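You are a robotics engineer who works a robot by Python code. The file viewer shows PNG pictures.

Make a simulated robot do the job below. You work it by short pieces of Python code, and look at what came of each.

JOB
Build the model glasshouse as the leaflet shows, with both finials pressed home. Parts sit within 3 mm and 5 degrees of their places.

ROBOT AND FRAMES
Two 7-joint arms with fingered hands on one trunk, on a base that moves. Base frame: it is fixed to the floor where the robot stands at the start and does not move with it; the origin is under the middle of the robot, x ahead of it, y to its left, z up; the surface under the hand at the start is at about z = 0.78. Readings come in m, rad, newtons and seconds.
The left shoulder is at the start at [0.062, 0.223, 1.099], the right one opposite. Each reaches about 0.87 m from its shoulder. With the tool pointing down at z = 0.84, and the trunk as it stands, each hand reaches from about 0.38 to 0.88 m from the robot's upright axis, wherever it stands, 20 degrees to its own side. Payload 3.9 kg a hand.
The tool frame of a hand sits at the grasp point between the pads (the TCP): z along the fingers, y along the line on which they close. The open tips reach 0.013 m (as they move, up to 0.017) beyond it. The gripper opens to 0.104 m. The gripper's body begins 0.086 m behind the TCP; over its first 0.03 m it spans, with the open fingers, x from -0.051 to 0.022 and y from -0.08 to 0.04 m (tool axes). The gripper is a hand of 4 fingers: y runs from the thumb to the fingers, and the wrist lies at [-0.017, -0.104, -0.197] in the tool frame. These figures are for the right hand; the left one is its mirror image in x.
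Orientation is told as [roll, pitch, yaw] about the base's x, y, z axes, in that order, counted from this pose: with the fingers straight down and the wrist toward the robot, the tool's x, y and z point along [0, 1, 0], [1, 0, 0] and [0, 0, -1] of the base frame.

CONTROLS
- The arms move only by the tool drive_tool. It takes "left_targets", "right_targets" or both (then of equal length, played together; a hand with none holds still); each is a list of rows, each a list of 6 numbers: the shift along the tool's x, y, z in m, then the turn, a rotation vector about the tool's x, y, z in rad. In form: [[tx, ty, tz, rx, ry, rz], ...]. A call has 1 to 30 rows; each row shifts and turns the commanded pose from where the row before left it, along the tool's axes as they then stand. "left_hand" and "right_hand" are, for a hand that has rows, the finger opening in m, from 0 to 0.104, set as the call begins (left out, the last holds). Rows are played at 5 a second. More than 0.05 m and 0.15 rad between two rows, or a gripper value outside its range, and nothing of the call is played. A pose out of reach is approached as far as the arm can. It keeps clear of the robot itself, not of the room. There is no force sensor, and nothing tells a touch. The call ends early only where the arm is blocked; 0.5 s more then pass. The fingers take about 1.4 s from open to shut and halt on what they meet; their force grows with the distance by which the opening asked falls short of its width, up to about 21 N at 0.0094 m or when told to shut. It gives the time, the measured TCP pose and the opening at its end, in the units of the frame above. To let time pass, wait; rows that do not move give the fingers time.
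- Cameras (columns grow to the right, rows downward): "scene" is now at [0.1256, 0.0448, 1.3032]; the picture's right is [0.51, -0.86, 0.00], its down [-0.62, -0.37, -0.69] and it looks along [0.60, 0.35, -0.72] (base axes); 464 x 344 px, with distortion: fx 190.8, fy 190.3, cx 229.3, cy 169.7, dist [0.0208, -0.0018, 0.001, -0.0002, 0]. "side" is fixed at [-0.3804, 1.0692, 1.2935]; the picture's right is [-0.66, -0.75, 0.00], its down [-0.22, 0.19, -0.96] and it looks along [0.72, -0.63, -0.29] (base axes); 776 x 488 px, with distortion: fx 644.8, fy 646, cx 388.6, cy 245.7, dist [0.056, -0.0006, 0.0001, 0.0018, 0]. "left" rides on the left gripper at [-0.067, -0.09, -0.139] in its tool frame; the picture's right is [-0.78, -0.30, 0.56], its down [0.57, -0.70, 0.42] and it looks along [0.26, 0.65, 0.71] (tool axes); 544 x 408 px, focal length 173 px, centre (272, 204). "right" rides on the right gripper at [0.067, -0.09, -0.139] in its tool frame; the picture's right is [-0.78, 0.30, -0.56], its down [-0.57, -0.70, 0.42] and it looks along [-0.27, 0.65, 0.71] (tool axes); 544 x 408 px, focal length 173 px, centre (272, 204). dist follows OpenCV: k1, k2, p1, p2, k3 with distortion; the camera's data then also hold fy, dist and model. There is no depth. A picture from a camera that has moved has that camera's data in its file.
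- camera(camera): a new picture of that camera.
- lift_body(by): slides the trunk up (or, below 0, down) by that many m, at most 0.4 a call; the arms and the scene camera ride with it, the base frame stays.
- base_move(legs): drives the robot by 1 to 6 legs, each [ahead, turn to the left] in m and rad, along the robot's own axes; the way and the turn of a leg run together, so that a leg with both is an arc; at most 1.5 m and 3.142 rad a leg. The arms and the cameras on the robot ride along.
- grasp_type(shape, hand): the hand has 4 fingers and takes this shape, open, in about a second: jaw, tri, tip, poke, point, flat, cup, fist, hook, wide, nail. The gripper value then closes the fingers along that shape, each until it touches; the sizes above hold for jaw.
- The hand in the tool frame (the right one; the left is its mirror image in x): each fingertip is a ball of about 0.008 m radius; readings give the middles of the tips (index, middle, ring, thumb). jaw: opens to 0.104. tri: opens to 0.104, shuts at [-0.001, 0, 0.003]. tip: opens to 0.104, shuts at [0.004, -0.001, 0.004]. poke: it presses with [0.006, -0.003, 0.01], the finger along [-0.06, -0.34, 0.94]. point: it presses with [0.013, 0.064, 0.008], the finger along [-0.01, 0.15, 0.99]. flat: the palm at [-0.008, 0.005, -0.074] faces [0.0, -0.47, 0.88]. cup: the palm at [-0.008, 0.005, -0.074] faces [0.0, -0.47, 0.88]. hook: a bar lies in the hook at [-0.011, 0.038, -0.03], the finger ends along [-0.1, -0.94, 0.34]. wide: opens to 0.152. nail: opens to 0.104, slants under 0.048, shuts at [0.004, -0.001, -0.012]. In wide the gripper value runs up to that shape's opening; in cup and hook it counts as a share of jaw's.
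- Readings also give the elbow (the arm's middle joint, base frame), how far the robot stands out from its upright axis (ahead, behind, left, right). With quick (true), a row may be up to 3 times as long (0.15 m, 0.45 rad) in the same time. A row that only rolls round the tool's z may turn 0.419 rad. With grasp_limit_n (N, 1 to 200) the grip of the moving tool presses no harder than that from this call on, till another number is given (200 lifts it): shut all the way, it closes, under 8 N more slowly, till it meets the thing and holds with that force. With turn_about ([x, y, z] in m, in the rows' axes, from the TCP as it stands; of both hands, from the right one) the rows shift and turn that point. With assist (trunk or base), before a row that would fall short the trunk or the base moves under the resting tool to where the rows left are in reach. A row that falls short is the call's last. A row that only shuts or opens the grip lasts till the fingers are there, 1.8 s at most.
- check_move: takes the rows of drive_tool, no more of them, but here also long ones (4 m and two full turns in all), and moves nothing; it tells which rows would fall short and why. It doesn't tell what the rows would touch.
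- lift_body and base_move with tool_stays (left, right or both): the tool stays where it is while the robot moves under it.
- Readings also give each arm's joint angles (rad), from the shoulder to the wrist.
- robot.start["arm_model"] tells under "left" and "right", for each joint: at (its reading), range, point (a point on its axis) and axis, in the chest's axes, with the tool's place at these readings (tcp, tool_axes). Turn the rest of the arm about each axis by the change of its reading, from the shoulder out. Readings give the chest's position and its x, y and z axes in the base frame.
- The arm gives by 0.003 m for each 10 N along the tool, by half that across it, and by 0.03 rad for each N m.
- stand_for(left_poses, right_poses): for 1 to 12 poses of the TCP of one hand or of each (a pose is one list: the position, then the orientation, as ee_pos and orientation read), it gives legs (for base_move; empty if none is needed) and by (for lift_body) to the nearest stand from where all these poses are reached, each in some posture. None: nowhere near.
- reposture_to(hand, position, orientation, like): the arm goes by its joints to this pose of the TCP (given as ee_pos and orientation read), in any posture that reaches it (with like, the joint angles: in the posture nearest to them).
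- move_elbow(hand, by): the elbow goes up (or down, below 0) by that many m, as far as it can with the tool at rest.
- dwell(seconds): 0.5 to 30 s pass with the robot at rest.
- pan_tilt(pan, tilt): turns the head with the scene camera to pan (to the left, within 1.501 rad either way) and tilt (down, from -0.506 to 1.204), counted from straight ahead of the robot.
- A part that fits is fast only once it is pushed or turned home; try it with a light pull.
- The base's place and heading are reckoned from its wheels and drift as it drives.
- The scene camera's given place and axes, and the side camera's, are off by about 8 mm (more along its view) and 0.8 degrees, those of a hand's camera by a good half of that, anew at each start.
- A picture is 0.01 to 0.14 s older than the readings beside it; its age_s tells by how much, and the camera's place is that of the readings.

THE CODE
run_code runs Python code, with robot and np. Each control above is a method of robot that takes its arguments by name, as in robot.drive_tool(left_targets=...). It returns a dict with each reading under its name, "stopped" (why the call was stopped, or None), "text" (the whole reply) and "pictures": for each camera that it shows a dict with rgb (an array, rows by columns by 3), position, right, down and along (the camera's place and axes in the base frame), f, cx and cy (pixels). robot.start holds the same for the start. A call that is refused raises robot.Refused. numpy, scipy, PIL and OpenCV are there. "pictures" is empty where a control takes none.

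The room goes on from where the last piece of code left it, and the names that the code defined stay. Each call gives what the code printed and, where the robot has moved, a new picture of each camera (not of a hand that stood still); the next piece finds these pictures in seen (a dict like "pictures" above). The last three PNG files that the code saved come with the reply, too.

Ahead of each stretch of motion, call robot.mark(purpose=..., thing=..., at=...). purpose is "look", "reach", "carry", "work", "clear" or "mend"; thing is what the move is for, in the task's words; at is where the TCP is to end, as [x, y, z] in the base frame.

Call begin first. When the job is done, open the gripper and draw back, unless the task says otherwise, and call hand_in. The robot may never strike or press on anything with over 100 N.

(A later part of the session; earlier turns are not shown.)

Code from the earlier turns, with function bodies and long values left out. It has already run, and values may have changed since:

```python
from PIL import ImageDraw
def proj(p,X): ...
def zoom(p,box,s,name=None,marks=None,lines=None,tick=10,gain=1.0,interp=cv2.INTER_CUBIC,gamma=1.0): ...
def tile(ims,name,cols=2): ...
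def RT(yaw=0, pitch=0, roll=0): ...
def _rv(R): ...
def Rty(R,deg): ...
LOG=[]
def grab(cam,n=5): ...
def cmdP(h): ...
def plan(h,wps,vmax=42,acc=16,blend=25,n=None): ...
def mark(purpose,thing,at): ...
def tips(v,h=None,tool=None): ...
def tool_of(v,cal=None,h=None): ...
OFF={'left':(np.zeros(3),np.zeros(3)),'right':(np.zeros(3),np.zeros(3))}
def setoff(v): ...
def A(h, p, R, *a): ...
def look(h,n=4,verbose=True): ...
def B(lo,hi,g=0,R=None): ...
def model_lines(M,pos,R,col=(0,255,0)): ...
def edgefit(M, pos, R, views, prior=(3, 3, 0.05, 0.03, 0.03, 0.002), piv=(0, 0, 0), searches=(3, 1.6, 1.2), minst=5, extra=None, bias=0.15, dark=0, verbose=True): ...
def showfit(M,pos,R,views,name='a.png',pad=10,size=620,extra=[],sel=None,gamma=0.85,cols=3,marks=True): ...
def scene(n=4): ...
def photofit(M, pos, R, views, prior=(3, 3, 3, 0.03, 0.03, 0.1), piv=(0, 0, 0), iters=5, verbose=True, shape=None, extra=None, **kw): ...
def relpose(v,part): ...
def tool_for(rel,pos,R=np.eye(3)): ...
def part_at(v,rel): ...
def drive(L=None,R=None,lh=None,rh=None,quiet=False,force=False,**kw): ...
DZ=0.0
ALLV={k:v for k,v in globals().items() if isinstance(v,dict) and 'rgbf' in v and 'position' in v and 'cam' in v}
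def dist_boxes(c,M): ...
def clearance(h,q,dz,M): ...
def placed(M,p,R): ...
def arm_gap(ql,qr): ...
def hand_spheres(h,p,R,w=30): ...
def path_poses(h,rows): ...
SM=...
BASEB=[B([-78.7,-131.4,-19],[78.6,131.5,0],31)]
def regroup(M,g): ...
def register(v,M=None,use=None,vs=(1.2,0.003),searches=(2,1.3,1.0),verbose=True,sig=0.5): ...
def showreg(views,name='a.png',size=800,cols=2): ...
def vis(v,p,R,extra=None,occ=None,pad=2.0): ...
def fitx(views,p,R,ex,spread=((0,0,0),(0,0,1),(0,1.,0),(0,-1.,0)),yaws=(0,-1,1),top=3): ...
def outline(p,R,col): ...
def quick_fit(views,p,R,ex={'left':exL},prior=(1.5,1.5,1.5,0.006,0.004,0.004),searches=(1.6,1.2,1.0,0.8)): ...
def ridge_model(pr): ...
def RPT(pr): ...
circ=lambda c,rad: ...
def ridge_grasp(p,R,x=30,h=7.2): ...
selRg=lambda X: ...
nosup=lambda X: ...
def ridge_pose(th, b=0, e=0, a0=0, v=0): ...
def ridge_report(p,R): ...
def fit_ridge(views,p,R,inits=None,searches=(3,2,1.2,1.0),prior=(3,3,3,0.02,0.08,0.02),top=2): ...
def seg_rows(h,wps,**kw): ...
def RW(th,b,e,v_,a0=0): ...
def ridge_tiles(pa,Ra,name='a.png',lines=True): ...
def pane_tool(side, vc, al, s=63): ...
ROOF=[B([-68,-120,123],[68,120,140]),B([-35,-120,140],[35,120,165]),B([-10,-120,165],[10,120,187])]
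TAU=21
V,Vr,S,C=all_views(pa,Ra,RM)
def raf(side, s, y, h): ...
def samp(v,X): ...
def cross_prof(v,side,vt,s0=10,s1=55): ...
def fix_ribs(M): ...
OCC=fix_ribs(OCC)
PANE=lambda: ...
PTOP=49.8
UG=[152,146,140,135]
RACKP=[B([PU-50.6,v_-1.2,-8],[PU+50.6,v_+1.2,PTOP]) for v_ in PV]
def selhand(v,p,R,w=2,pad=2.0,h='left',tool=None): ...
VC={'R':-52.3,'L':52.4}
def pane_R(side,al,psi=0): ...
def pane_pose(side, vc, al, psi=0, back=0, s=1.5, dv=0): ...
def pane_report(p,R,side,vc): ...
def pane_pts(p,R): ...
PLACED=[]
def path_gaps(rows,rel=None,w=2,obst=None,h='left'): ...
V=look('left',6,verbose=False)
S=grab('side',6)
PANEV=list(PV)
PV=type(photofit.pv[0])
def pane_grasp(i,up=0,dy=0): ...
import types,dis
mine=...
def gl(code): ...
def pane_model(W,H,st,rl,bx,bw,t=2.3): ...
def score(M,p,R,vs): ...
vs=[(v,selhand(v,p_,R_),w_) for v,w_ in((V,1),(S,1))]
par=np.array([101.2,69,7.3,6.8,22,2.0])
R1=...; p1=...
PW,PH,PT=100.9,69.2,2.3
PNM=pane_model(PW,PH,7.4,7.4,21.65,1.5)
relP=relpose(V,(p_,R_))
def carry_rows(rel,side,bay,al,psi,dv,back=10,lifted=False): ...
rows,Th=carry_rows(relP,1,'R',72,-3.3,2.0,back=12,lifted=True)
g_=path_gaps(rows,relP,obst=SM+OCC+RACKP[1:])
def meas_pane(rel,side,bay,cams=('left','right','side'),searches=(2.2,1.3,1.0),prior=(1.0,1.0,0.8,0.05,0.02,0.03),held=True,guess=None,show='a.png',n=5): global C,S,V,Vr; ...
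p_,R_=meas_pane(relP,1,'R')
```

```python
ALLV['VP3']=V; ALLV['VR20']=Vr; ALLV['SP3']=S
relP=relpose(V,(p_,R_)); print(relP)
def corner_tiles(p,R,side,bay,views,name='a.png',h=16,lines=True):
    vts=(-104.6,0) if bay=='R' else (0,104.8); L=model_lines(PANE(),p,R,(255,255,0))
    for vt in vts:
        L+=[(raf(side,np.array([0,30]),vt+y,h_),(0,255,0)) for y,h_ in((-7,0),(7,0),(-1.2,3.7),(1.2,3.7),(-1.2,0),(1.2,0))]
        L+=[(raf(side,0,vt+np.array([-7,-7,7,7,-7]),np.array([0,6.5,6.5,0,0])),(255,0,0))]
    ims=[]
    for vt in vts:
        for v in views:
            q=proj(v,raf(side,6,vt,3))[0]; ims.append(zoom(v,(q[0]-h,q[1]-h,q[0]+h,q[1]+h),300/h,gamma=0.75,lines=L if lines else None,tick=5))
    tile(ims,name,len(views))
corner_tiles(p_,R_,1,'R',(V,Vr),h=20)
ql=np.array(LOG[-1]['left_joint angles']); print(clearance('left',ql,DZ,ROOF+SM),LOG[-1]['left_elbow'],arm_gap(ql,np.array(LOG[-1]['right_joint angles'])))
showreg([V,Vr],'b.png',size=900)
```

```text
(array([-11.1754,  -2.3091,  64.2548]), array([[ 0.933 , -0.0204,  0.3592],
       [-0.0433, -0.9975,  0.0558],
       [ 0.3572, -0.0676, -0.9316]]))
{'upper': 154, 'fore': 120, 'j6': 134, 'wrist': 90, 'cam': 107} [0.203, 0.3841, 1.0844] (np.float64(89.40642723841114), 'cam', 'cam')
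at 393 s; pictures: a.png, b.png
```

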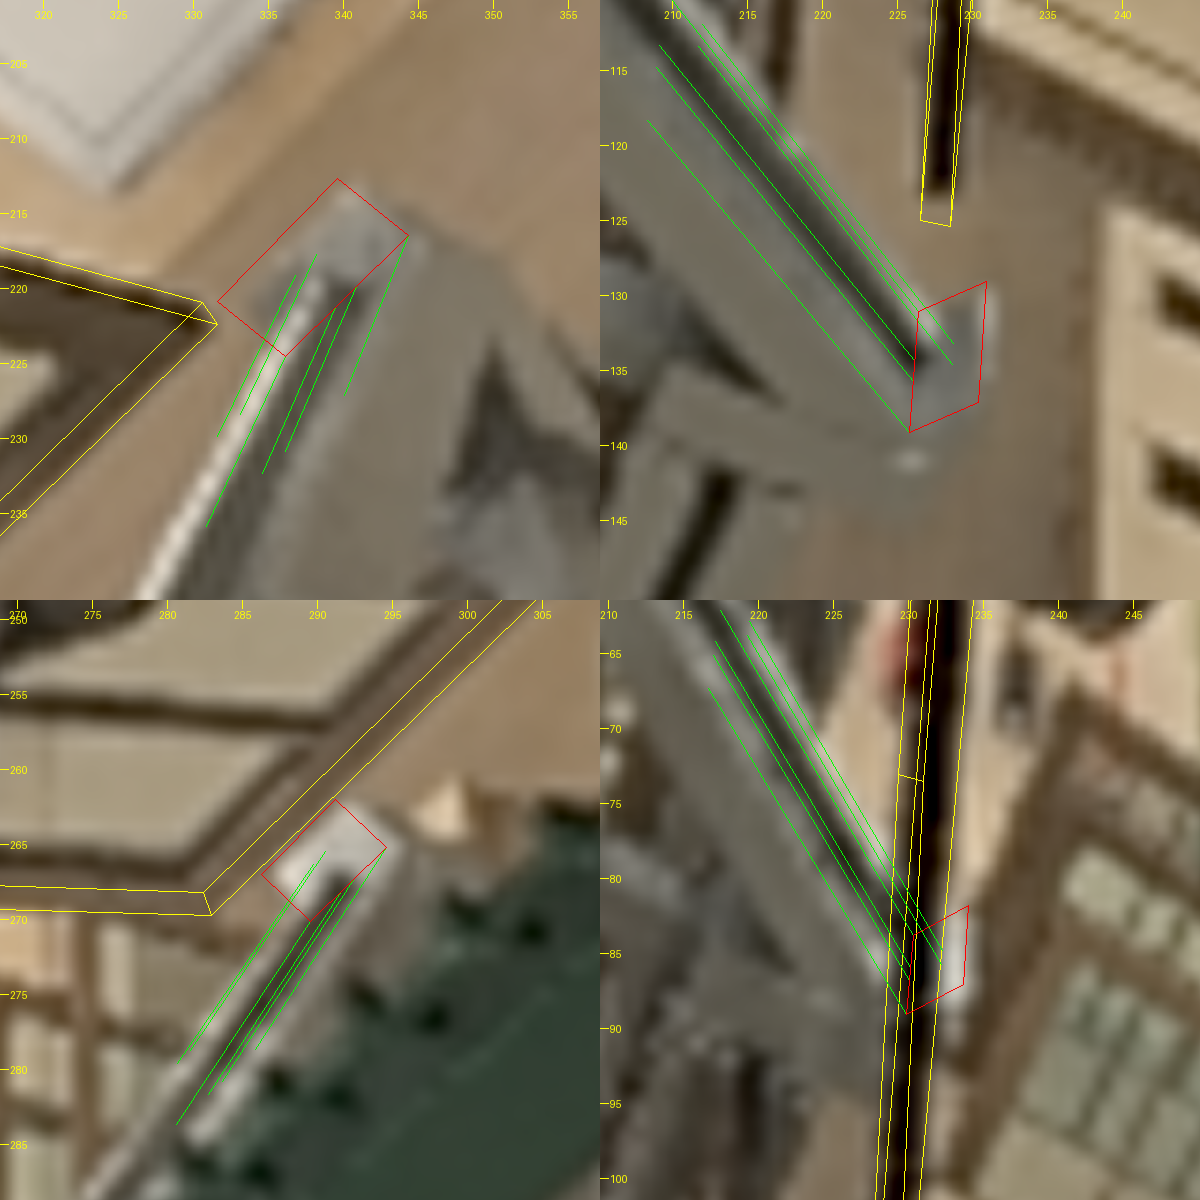

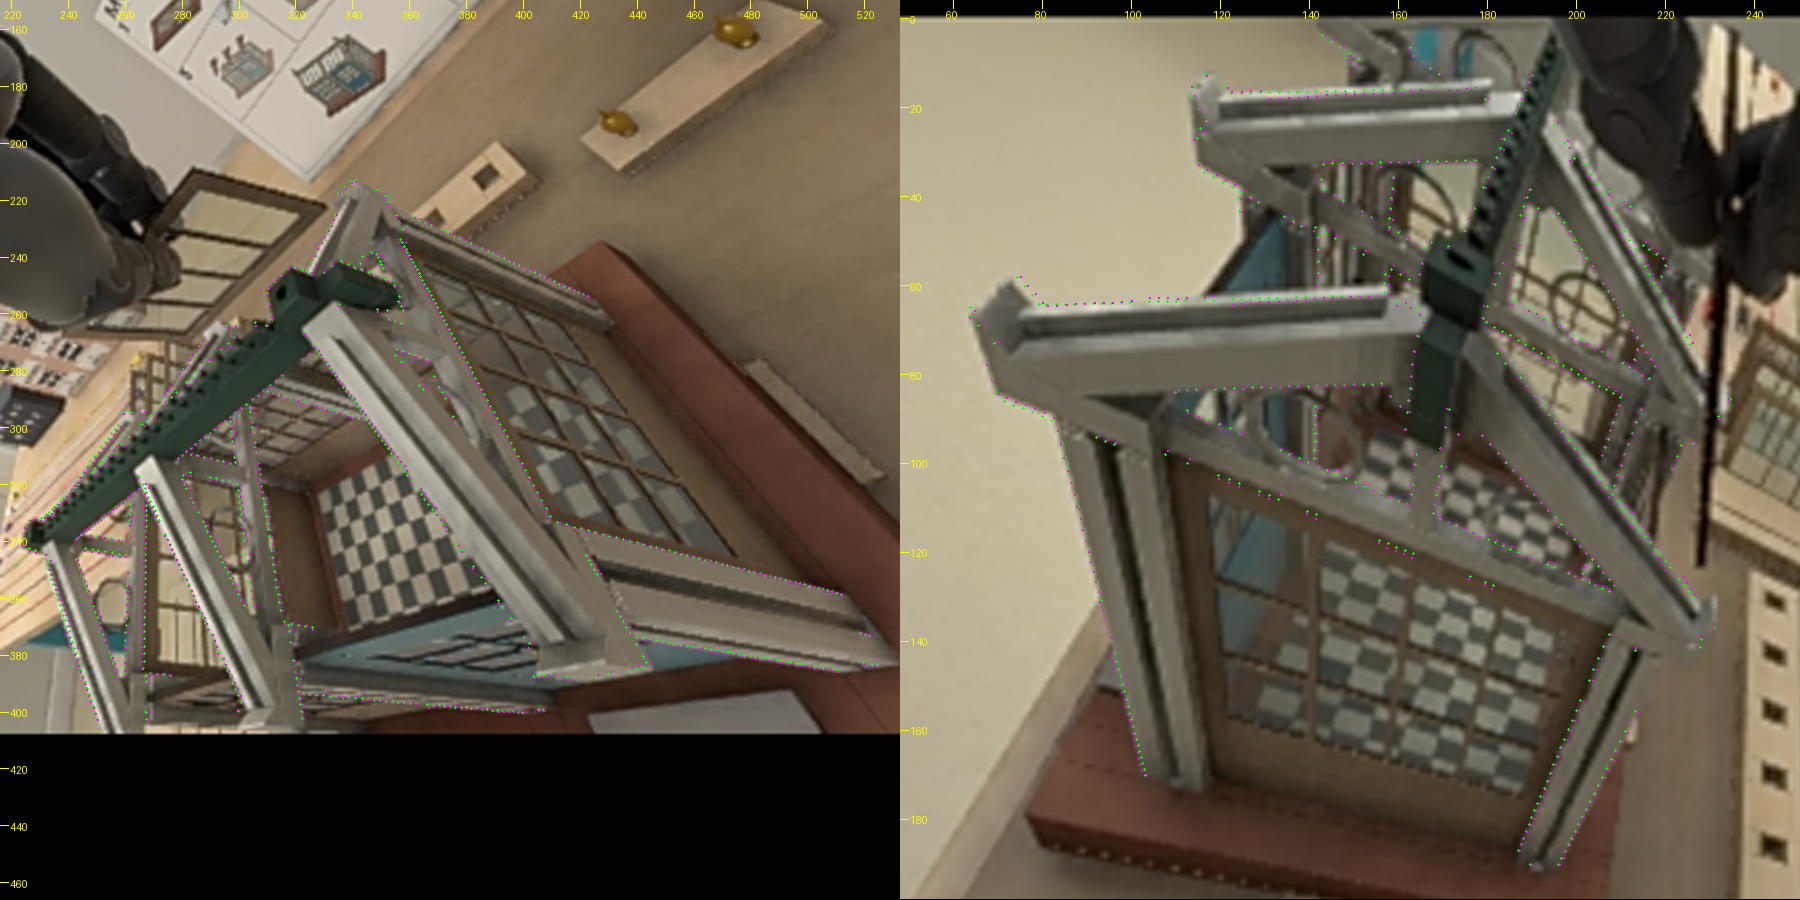

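```python
relP0=relpose(ALLV['VP2'],edgefit(PNM,p1,R1,[(v,selhand(v,p1,R1,tool=tool_of(ALLV['VP2'])),1) for v in (ALLV['VP2'],ALLV['SP2'])],prior=(1,1,1,0.06,0.02,0.03),piv=(-12,0,PH-8),searches=(1.2,0.9)))
def grip_pt(rel): return rel[1].T@(np.array([0.3,0,3.3])-rel[0])
print('grip point in pane',grip_pt(relP0),grip_pt(relP))
p0,R0_=part_at(V,relP0)
for views,pr in (([V],0.05),([V],3),([V,Vr],0.3),([V,Vr],3),([V,S],3)):
    vs=[(v,(lambda X,f=selhand(v,p0,R0_),g=vis(v,p0,R0_,occ=SM+OCC):f(X)&g(X)),1) for v in views]
    pa,Ra=edgefit(PNM,p0,R0_,vs,prior=(pr,pr,pr,0.05,0.02,0.03),piv=grip_pt(relP0),searches=(2,1.3,1.0),verbose=False)
    print([v['cam'] for v in views],pr,np.round(grip_pt(relpose(V,(pa,Ra))),2),np.round(proj(Vr,pa+Ra@[-PW/2,0,0])[0],2),end=''); pane_report(pa,Ra,1,VC['R'])
zoom(Vr,(218,112,240,142),30,'a.png',gamma=0.8,tick=2)
```

```text
fit [160.42 177.91  55.8 ] rot deg [2.55 0.41 1.49] sd [0.09 0.11 0.1 ] [0.09 0.07 0.06] [('left', 225, 0.12, -0.06), ('side', 231, 0.12, 0.13)]
grip point in pane [-9.8431  0.5557 59.5483] [-11.1649   1.5834  61.0355]
['left'] 0.05 [-9.97  0.49 59.54] [226.43 124.68]   R corner s 9.4 h 6.9 v +1.75 | L corner s 15.6 h 10.2 v +1.51 | alpha 72.7 psi -3.9
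['left'] 3 [-11.04   1.52  60.8 ] [227.34 125.09]   R corner s 7.9 h 7.0 v +2.76 | L corner s 14.2 h 9.7 v +2.53 | alpha 72.9 psi -3.7
['left', 'right'] 0.3 [-11.05   1.54  60.89] [227.54 125.15]   R corner s 7.6 h 7.1 v +2.94 | L corner s 14.2 h 9.8 v +2.69 | alpha 72.8 psi -3.9
['left', 'right'] 3 [-11.17   1.59  61.05] [227.59 125.21]   R corner s 7.5 h 7.1 v +2.96 | L corner s 14.0 h 9.7 v +2.72 | alpha 72.8 psi -3.8
['left', 'side'] 3 [-11.13   1.63  60.91] [227.39 125.12]   R corner s 7.8 h 7.0 v +2.85 | L corner s 14.0 h 9.7 v +2.62 | alpha 72.9 psi -3.7
at 393 s; pictures: a.png
```

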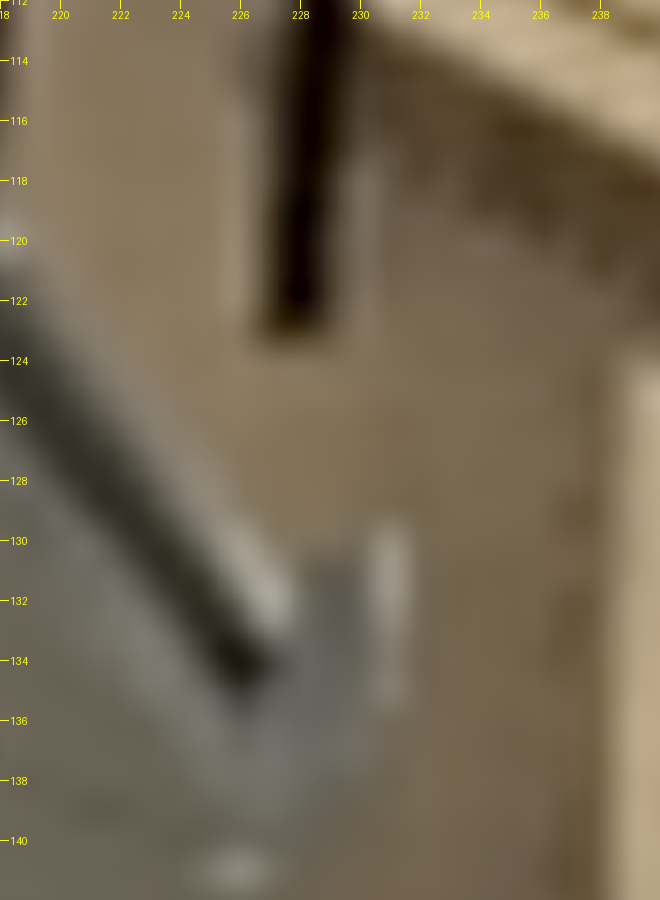

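```python
def PWp(rel,side,bay,al,psi,back,dv,v_,s=1.5): return A('left',*tool_for(rel,*pane_pose(side,VC[bay],al,psi,back,s=s,dv=dv)),v_)
def seat_rows(rel,side,bay,al=72,al2=None):
    sg=-1 if bay=='R' else 1
    wps=[PWp(rel,side,bay,al,3.3*sg,0.7,-1.8*sg,5),PWp(rel,side,bay,al,3.3*sg,0.5,1.3*sg,3),PWp(rel,side,bay,al2 or al,0.01*sg,-0.6,1.0*sg,6,s=1.0)]
    return seg_rows('left',wps,acc=3),wps
OFF['left']=(np.array([-0.3,-0.5,-1.2]),np.array([0.002,0.004,0.]))
rows,wps=seat_rows(relP,1,'R'); print(len(rows),[np.round(w[0],1) for w in wps]); print(path_gaps(rows))
drive(L=rows)
p_,R_=meas_pane(relP,1,'R',show='b.png'); corner_tiles(p_,R_,1,'R',(V,Vr),h=16)
```

```text
12 [array([ 40.7, -66.4, 200.6]), array([ 40.7, -69.5, 200.4]), array([ 42.1, -65.4, 197.1])]
[(24, 0, 90), (21, 0, 91), (19, 0, 93), (18, 0, 93), (18, 0, 93), (18, 0, 92), (18, 0, 91), (17, 0, 92), (17, 0, 94), (16, 0, 96), (16, 0, 98), (16, 0, 98)]
t 395.6 stopped None chest z 1.1619
  left cmd [ 42.1 -65.4 197.1] read-cmd [ 0.1  1.1 -1.9] mrad [ 4. -0.  7.] grip 0.0 q [ 1.08  0.62 -1.15  1.93  0.14 -1.77  1.18]
  right cmd [ 120. -225.  135.] read-cmd [0.4 0.5 1.1] mrad [ 1.  2. -3.] grip 0.0222 q [ 1.3   0.88 -1.16  1.32  1.84 -1.   -0.55]
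left tool [ 41.27 -63.76 195.1 ] off [-0.87  1.68 -2.  ] [ 4.6 -0.   7.1]
right tool [ 121.71 -224.66  134.91] off [ 1.71  0.34 -0.09] [ 1.1  1.1 -4.9]
left tool [ 41.17 -64.38 194.86] off [-0.97  1.06 -2.24] [7.2 0.1 5.9]
 predicted   R corner s 0.1 h -0.6 v +1.01 | L corner s 0.9 h -0.4 v +1.00 | alpha 71.8 psi -0.4
fit [ 62.29 -52.45 135.24] rot deg [-14.72 -14.35  89.54] sd [0.05 0.06 0.09] [0.1  0.06 0.05] [('left', 197, 0.1, -0.09), ('right', 118, 0.13, -0.03), ('side', 89, 0.12, 0.06)]
 measured    R corner s 1.1 h 0.0 v -0.15 | L corner s 1.3 h -0.7 v -0.15 | alpha 71.5 psi 0.2
at 396 s; pictures: scene, left, side, b.png, a.png
```

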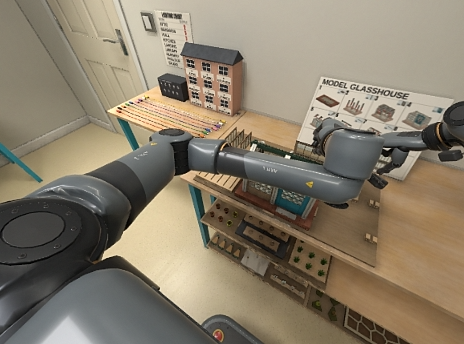

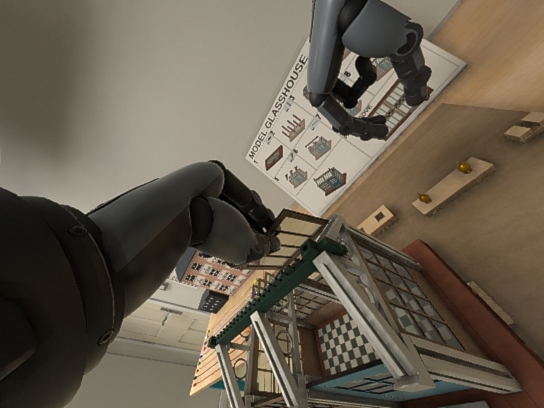

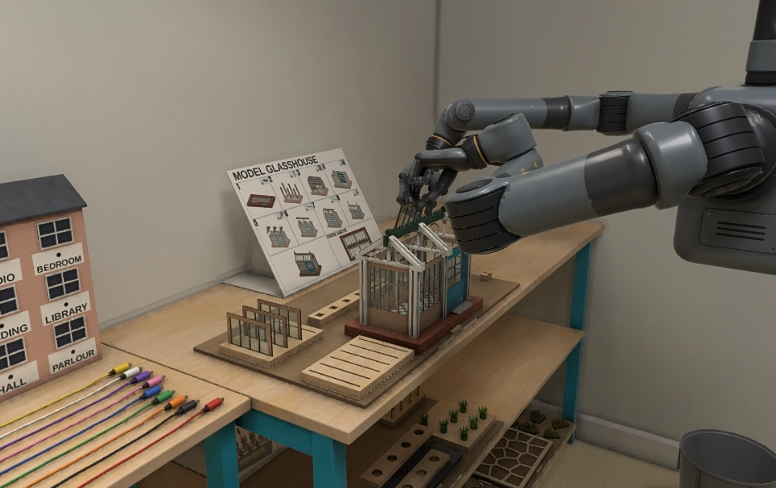

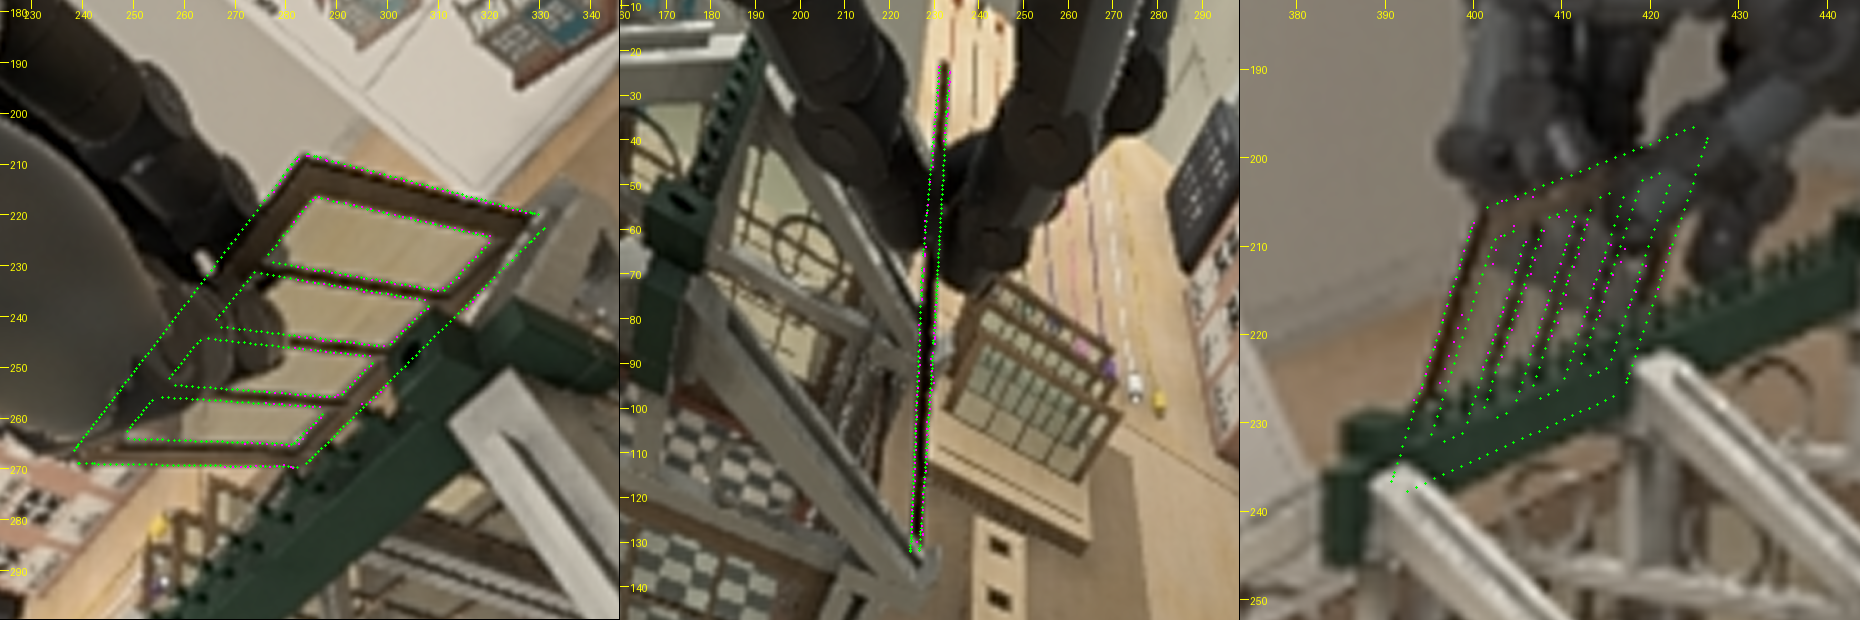

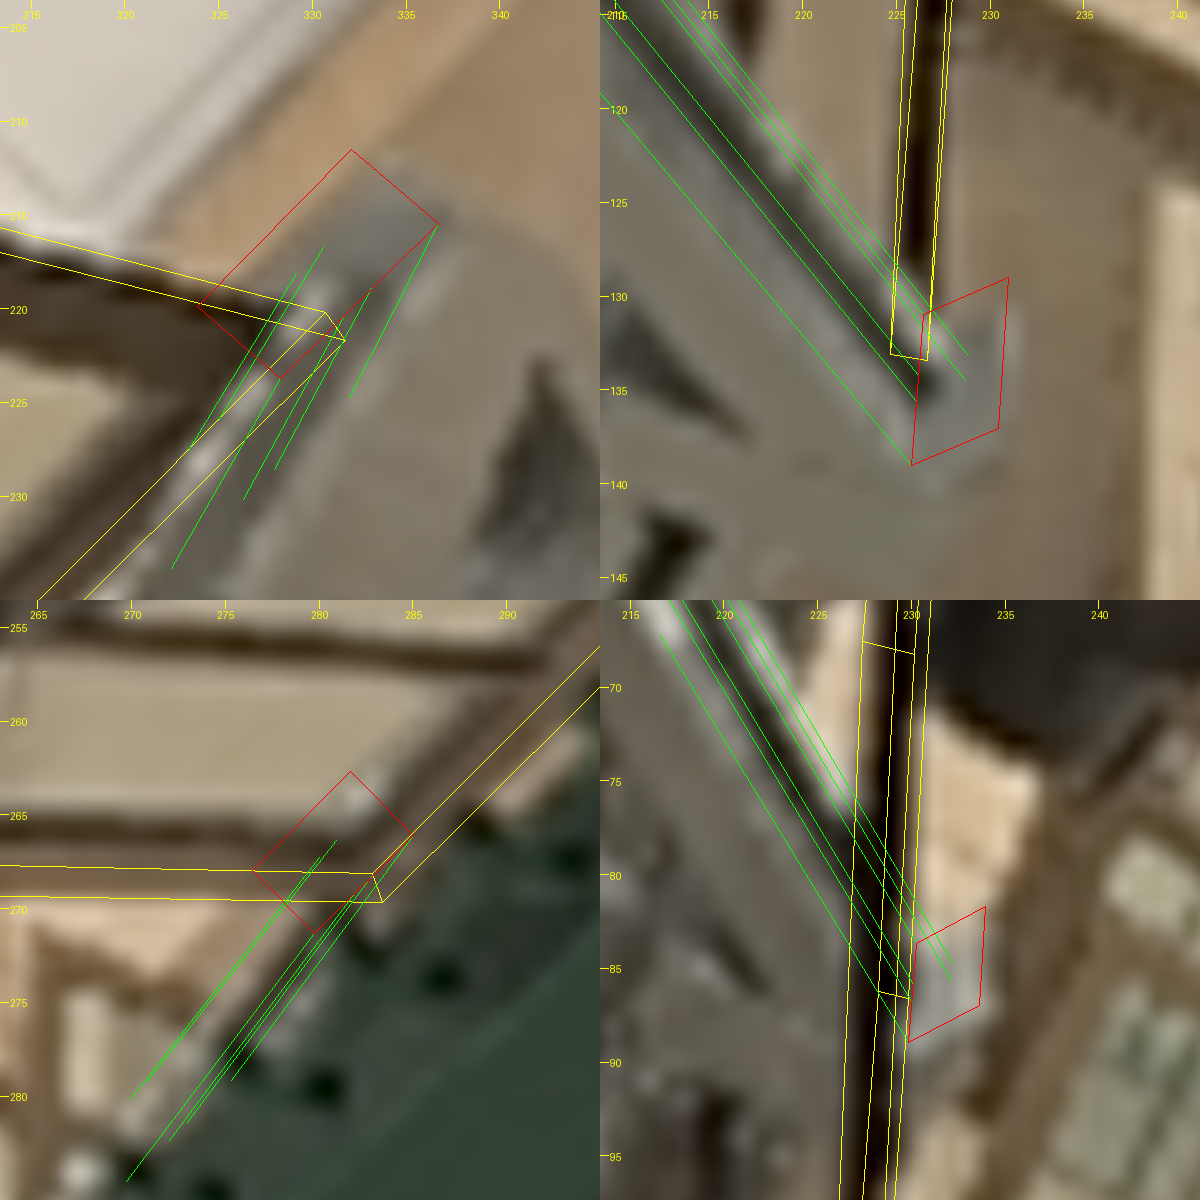

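```python
ALLV['VP4']=V; ALLV['VR21']=Vr
def under_spheres(p,R,w,side):
    sp=hand_spheres('left',p,R,w); sp=sp[20:23] if side>0 else sp[0:4]+sp[6:10]
    return [(c,r_-0.6) for c,r_ in sp]
def lean_angle(p,R,w,side,start=80):
    piv=raf(side,1.0,0,0); sp=under_spheres(p,R,w,side)
    for al in np.arange(start,33.4,-0.25):
        a=np.radians(al); es=np.array([-side*np.cos(a),np.sin(a)]); en=np.array([side*np.sin(a),np.cos(a)])
        for c,r_ in sp:
            d=c[[0,2]]-piv[[0,2]]; s_=d@es; n_=d@en
            if np.hypot(max(s_-PH,0),n_)<r_: return al
    return 33.5
def ridge_gap(p,R,w): return min(dist_boxes(c,OCC)-r_ for c,r_ in hand_spheres('left',p,R,w))
pt_,Rt_=tool_of(V); print(np.round(tips(V),1))
for i,(c,r_) in enumerate(hand_spheres('left',pt_,Rt_,-3)): print(i,np.round(c),r_,end=' ; ')
print()
for w,d_ in ((-3,(0,0)),(14,(0,0)),(14,(-5,1)),(14,(-10,2)),(14,(-13,2.5)),(14,(-15,3)),(14,(-17,4)),(14,(-18,5)),(14,(-19,6)),(14,(-20,8)),(14,(-21,12))):
    p0=pt_+[d_[0],0,d_[1]]; print(w,d_,np.round(under_spheres(p0,Rt_,w,1)[0][0],1),lean_angle(p0,Rt_,w,1),round(ridge_gap(p0,Rt_,w),1))
def draw_sph(v,sp,box,s,name=None):
    im=zoom(v,box,s,gamma=0.6); d=ImageDraw.Draw(im)
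    for c,r_ in sp:
        dd=c-v['position']; dd/=np.linalg.norm(dd); e1=np.cross(dd,[0,0,1.]); e1/=np.linalg.norm(e1); e2=np.cross(dd,e1); t=np.linspace(0,2*np.pi,30)[:,None]
        q=(proj(v,c+r_*(np.cos(t)*e1+np.sin(t)*e2))-box[:2])*s; d.line([tuple(a) for a in q],fill=(0,255,0))
    if name: im.save(name)
    return im
sp=hand_spheres('left',pt_,Rt_,-3.6)
draw_sph(Vr,sp[0:5]+sp[6:11]+sp[20:24],(160,0,310,100),10,'a.png')
```

```text
[[ 48.9 -69.6 191.5]
 [ 47.5 -52.7 197.9]
 [ 11.4 -60.  259.9]
 [ 33.9 -63.9 189.4]]
0 [ 50. -72. 191.] 7 ; 1 [ 54. -75. 200.] 8 ; 2 [ 60. -80. 213.] 9.5 ; 3 [ 65. -87. 232.] 10.5 ; 4 [ 60. -93. 248.] 11 ; 5 [  50. -100.  262.] 13 ; 6 [ 48. -53. 198.] 7 ; 7 [ 52. -56. 207.] 8 ; 8 [ 58. -59. 220.] 9.5 ; 9 [ 63. -66. 240.] 10.5 ; 10 [ 58. -73. 256.] 11 ; 11 [ 48. -79. 270.] 13 ; 12 [ 43. -59. 274.] 13 ; 13 [ 50. -49. 251.] 11 ; 14 [ 33. -50. 244.] 10 ; 15 [ 14. -56. 250.] 8 ; 16 [ 21. -84. 276.] 27 ; 17 [ 14. -65. 286.] 17 ; 18 [-13. -91. 287.] 31 ; 19 [-48. -96. 296.] 36 ; 20 [ 36. -63. 190.] 7 ; 21 [ 29. -67. 198.] 8 ; 22 [ 17. -72. 205.] 10 ; 23 [  0. -79. 216.] 13 ; 24 [ -3. -87. 233.] 17 ; 25 [ -1. -93. 249.] 18 ; 26 [ -95. -181.  261.] 26 ; 
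-3 (0, 0) [ 35.7 -63.  189.7] 69.5 15.0
14 (0, 0) [ 27.8 -62.7 186.6] 61.5 10.0
14 (-5, 1) [ 22.8 -62.7 187.6] 58.0 8.9
14 (-10, 2) [ 17.8 -62.7 188.6] 55.0 7.5
14 (-13, 2.5) [ 14.8 -62.7 189.1] 53.0 6.1
14 (-15, 3) [ 12.8 -62.7 189.6] 51.0 5.6
14 (-17, 4) [ 10.8 -62.7 190.6] 33.5 4.3
14 (-18, 5) [  9.8 -62.7 191.6] 33.5 4.0
14 (-19, 6) [  8.8 -62.7 192.6] 33.5 3.8
14 (-20, 8) [  7.8 -62.7 194.6] 33.5 4.5
14 (-21, 12) [  6.8 -62.7 198.6] 33.5 7.4
at 396 s; pictures: a.png
```

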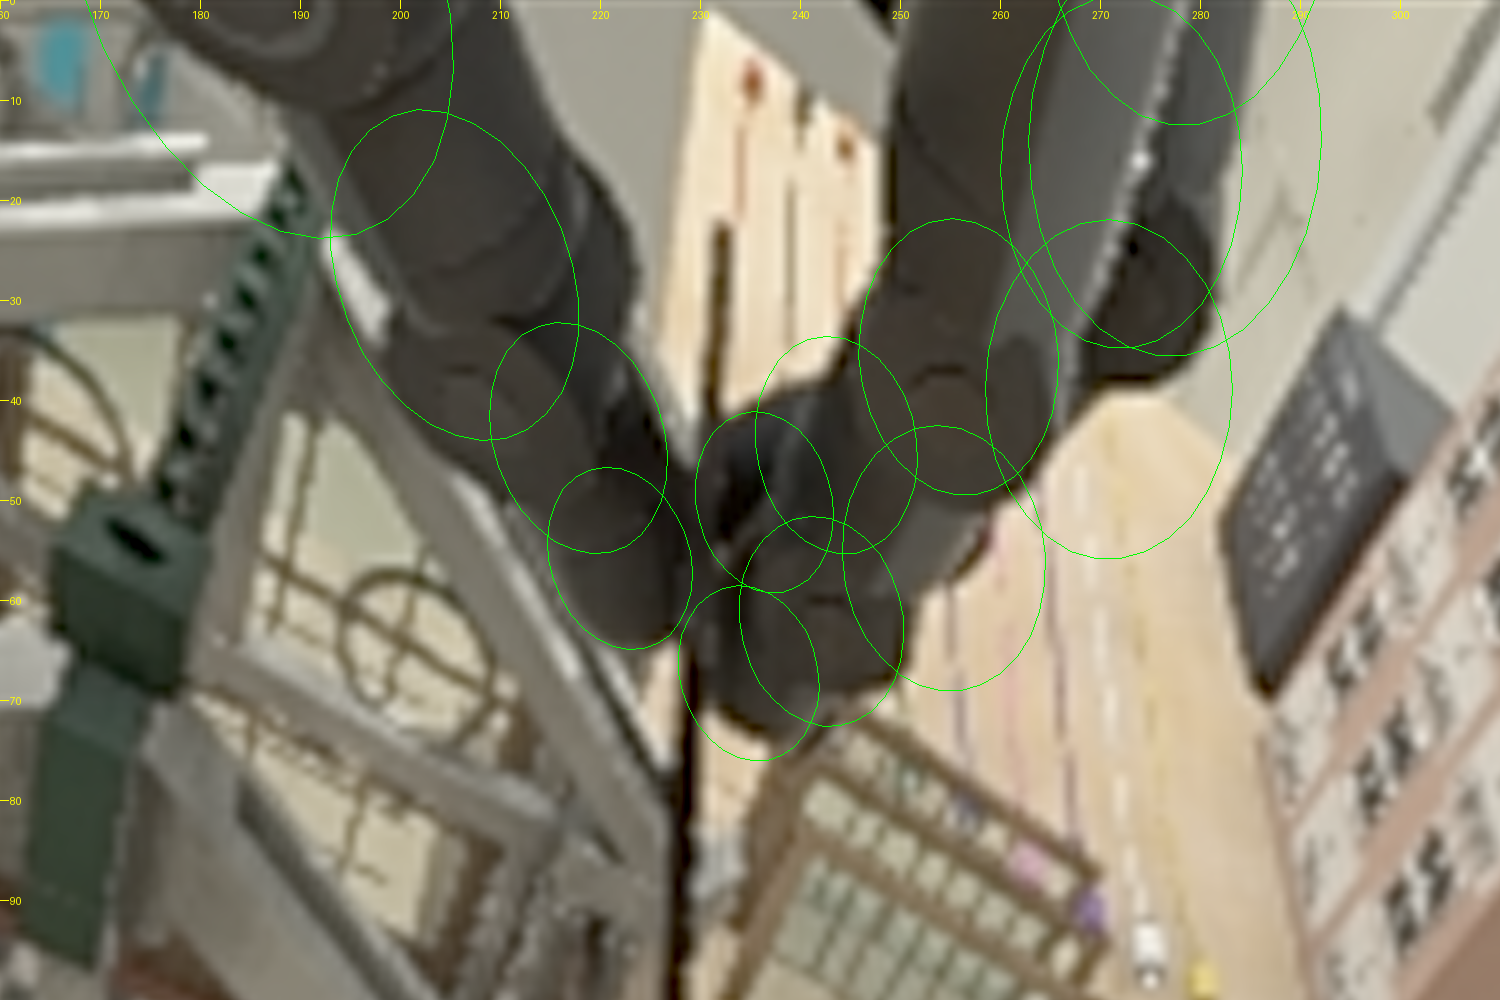

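```python
def lay_far(tip_now):
    pc,Rc=cmdP('left'); t0=tip_now  # thumb tip centre (u,z) once opened
    d=lambda u_,z_:np.array([u_-t0[0],0,z_-t0[2]])
    wps=[(pc+d(17,188.5),Rc,4),(pc+d(10.5,191),Rc,2.5),(pc+d(8.5,199),Rc,6),(pc+d(16,232),Rc,20)]
    return [[0.]*6]+plan('left',wps,blend=[2,2,3],acc=5)
t0=under_spheres(pt_,Rt_,14,1)[0][0]
rows=lay_far(t0); off_=pt_-cmdP('left')[0]
print([(lean_angle(a+off_,b,14,1),round(ridge_gap(a+off_,b,14),1)) for a,b in path_poses('left',rows)])
mark('clear','roof pane',path_poses('left',rows)[-1][0])
drive(L=rows,lh=14)
def pane_seat(side,bay): return raf(side,0.2,VC[bay],PT/2),pane_R(side,33.5)
p_,R_=meas_pane(relP,1,'R',guess=pane_seat(1,'R'),held=False,cams=('left','right','side'),prior=(1.5,1.5,1.5,0.03,0.03,0.03),show='b.png')
corner_tiles(p_,R_,1,'R',(V,Vr),h=20)
```

```text
[(np.float64(61.5), np.float64(10.1)), (np.float64(60.0), np.float64(9.3)), (np.float64(57.25), np.float64(8.7)), (np.float64(55.0), np.float64(7.3)), (np.float64(53.25), np.float64(6.4)), (np.float64(51.25), np.float64(6.1)), (33.5, np.float64(4.7)), (33.5, np.float64(6.1)), (33.5, np.float64(11.0)), (33.5, np.float64(20.7)), (33.5, np.float64(32.4)), (33.5, np.float64(39.5)), (33.5, np.float64(41.9))]
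t 399.5 stopped None chest z 1.1603
  left cmd [ 30.3 -65.4 242.5] read-cmd [ 0.4 -0.5  0.2] mrad [1. 4. 1.] grip 0.0128 q [ 1.14  0.62 -1.08  1.98  0.22 -1.85  1.13]
  right cmd [ 120. -225.  135.] read-cmd [ 1.7 -1.4 -1.3] mrad [ 1.  2. -3.] grip 0.0222 q [ 1.3   0.88 -1.16  1.32  1.84 -1.   -0.55]
left tool [ 30.28 -65.5  242.13] off [-0.05 -0.07 -0.35] [2.3 3.6 2.7]
right tool [ 121.8  -224.58  134.69] off [ 1.8   0.42 -0.31] [ 1.6  1.5 -4.5]
left tool [ 30.17 -65.19 241.01] off [-0.16  0.25 -1.47] [3.4 2.2 1.4]
 predicted   R corner s 0.2 h 1.2 v +0.00 | L corner s 0.2 h 1.2 v +0.00 | alpha 33.5 psi 0.0
fit [ 64.46 -52.01 135.16] rot deg [-43.91 -42.45  81.96] sd [0.07 0.18 0.09] [0.08 0.07 0.09] [('left', 155, 0.15, 0.27), ('right', 381, 0.24, -0.19), ('side', 0, 0, 0.0)]
 measured    R corner s 0.2 h 0.9 v +0.29 | L corner s -1.5 h 0.6 v +0.28 | alpha 34.6 psi 0.9
at 400 s; pictures: scene, left, side, b.png, a.png
```

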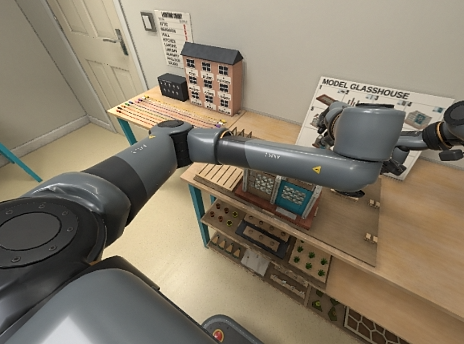

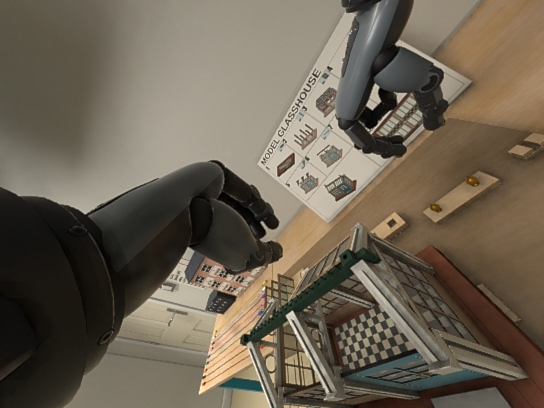

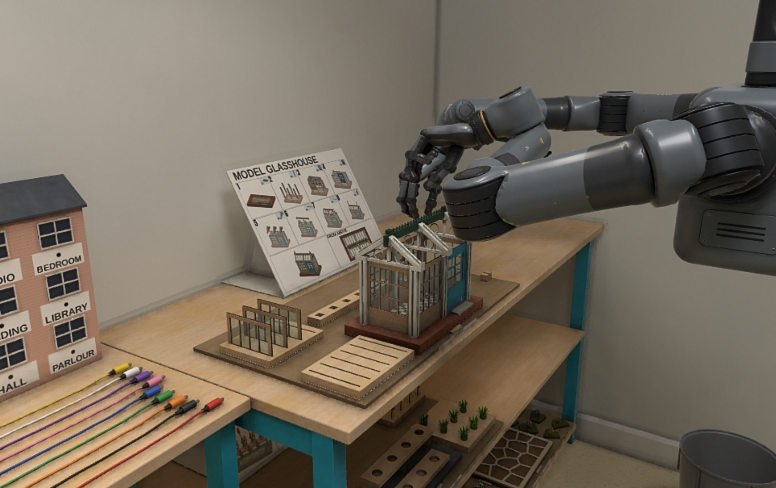

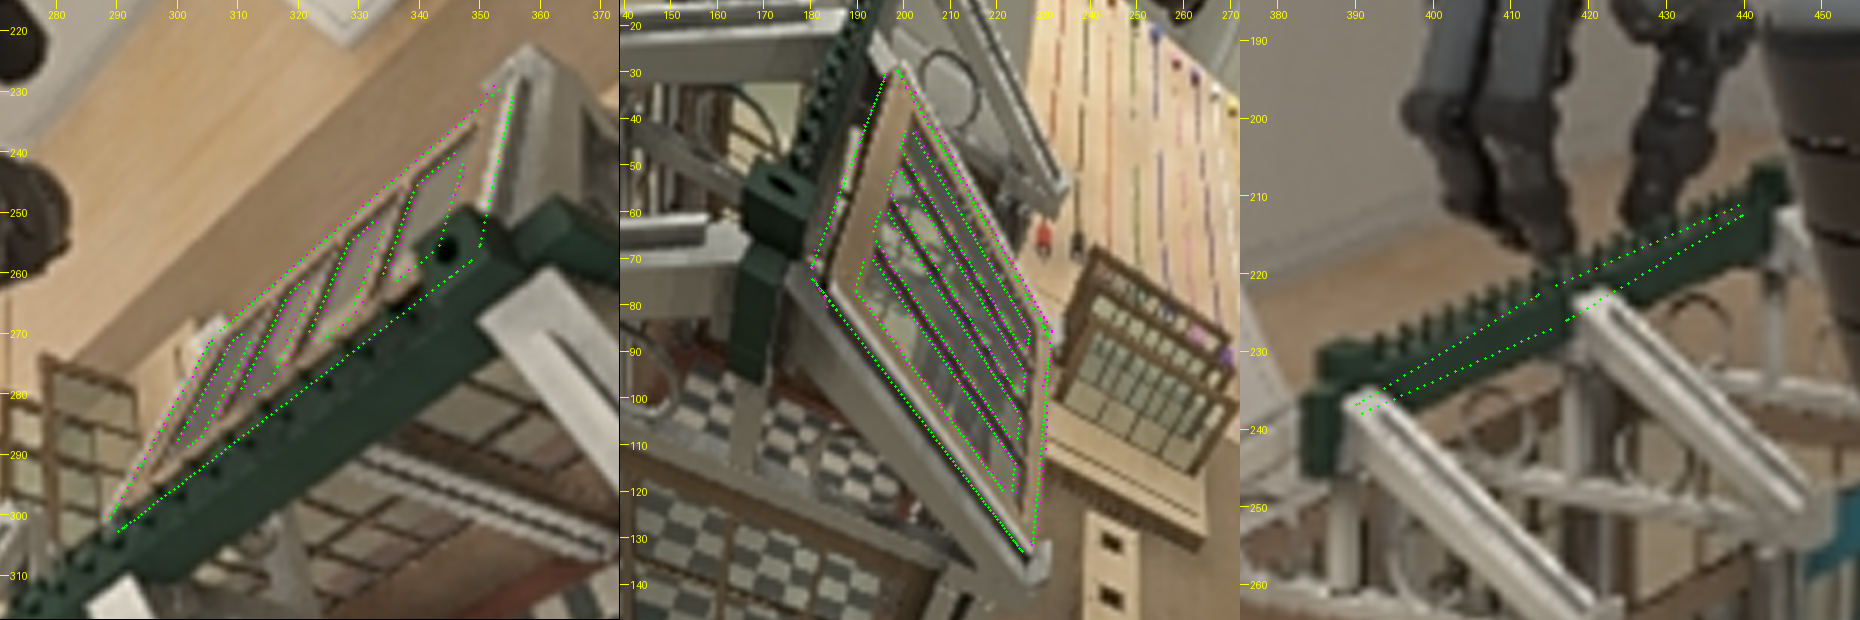

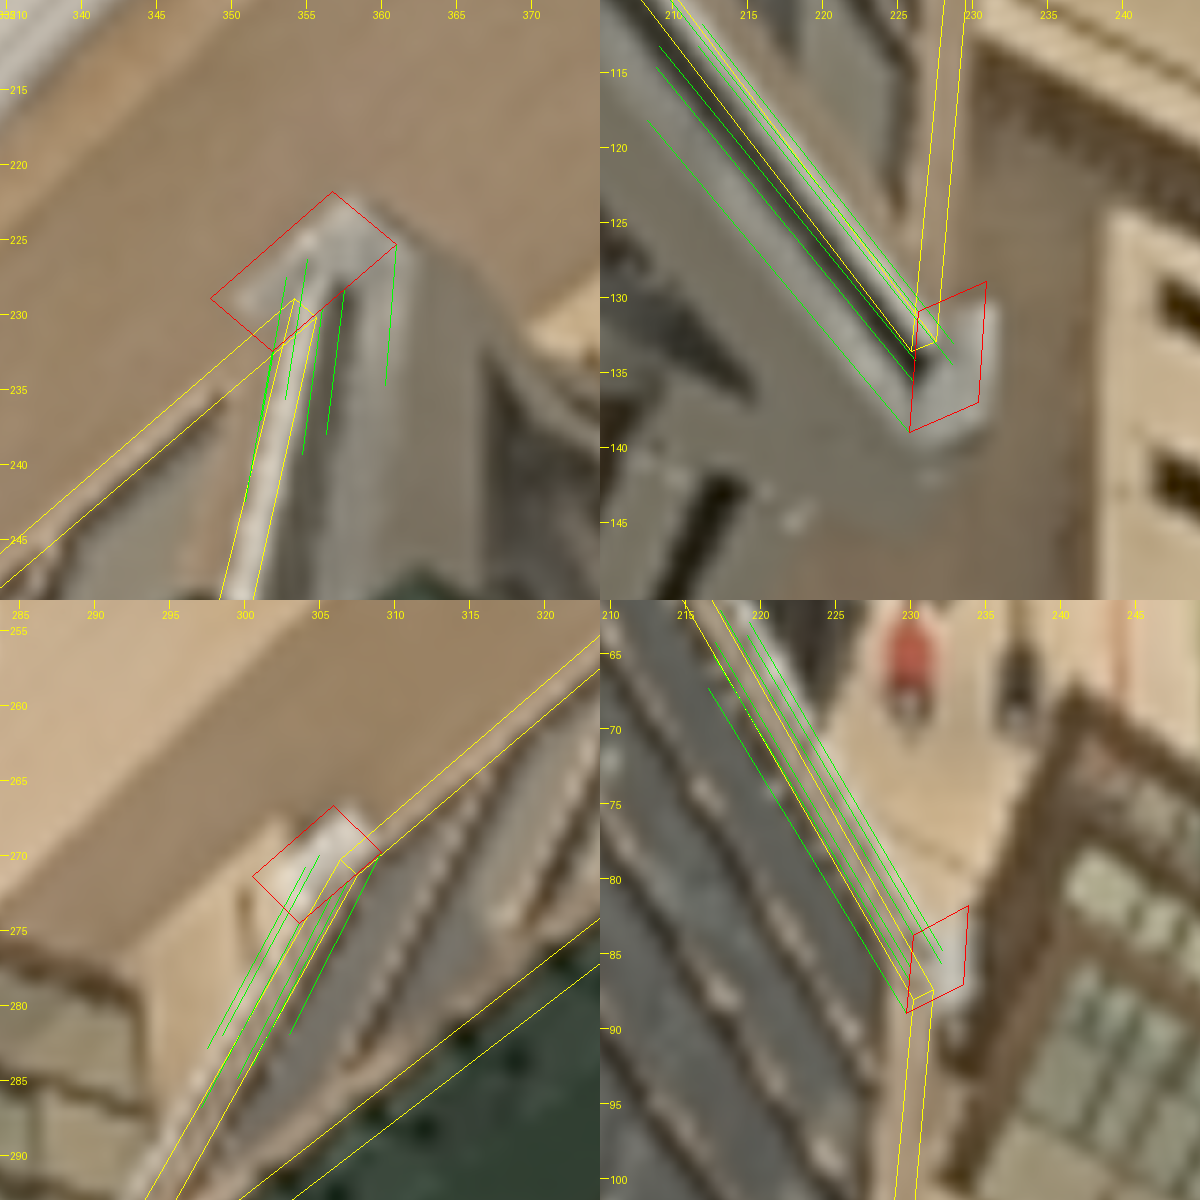

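```python
ALLV['VP5']=V; ALLV['VR22']=Vr
ps,Rs=pane_seat(1,'R'); L_=model_lines(PNM[:4],ps,Rs,(255,255,0))
tile([zoom(Vr,(170,15,240,145),9,gamma=0.8),zoom(Vr,(170,15,240,145),9,gamma=0.8,lines=L_),zoom(ALLV['VW'],(170,15,240,145),9,gamma=0.8)],'a.png',3)
tile([zoom(V,(280,215,370,310),9,gamma=0.8),zoom(V,(280,215,370,310),9,gamma=0.8,lines=L_)],'b.png',2)
```

```text
at 400 s; pictures: a.png, b.png
```

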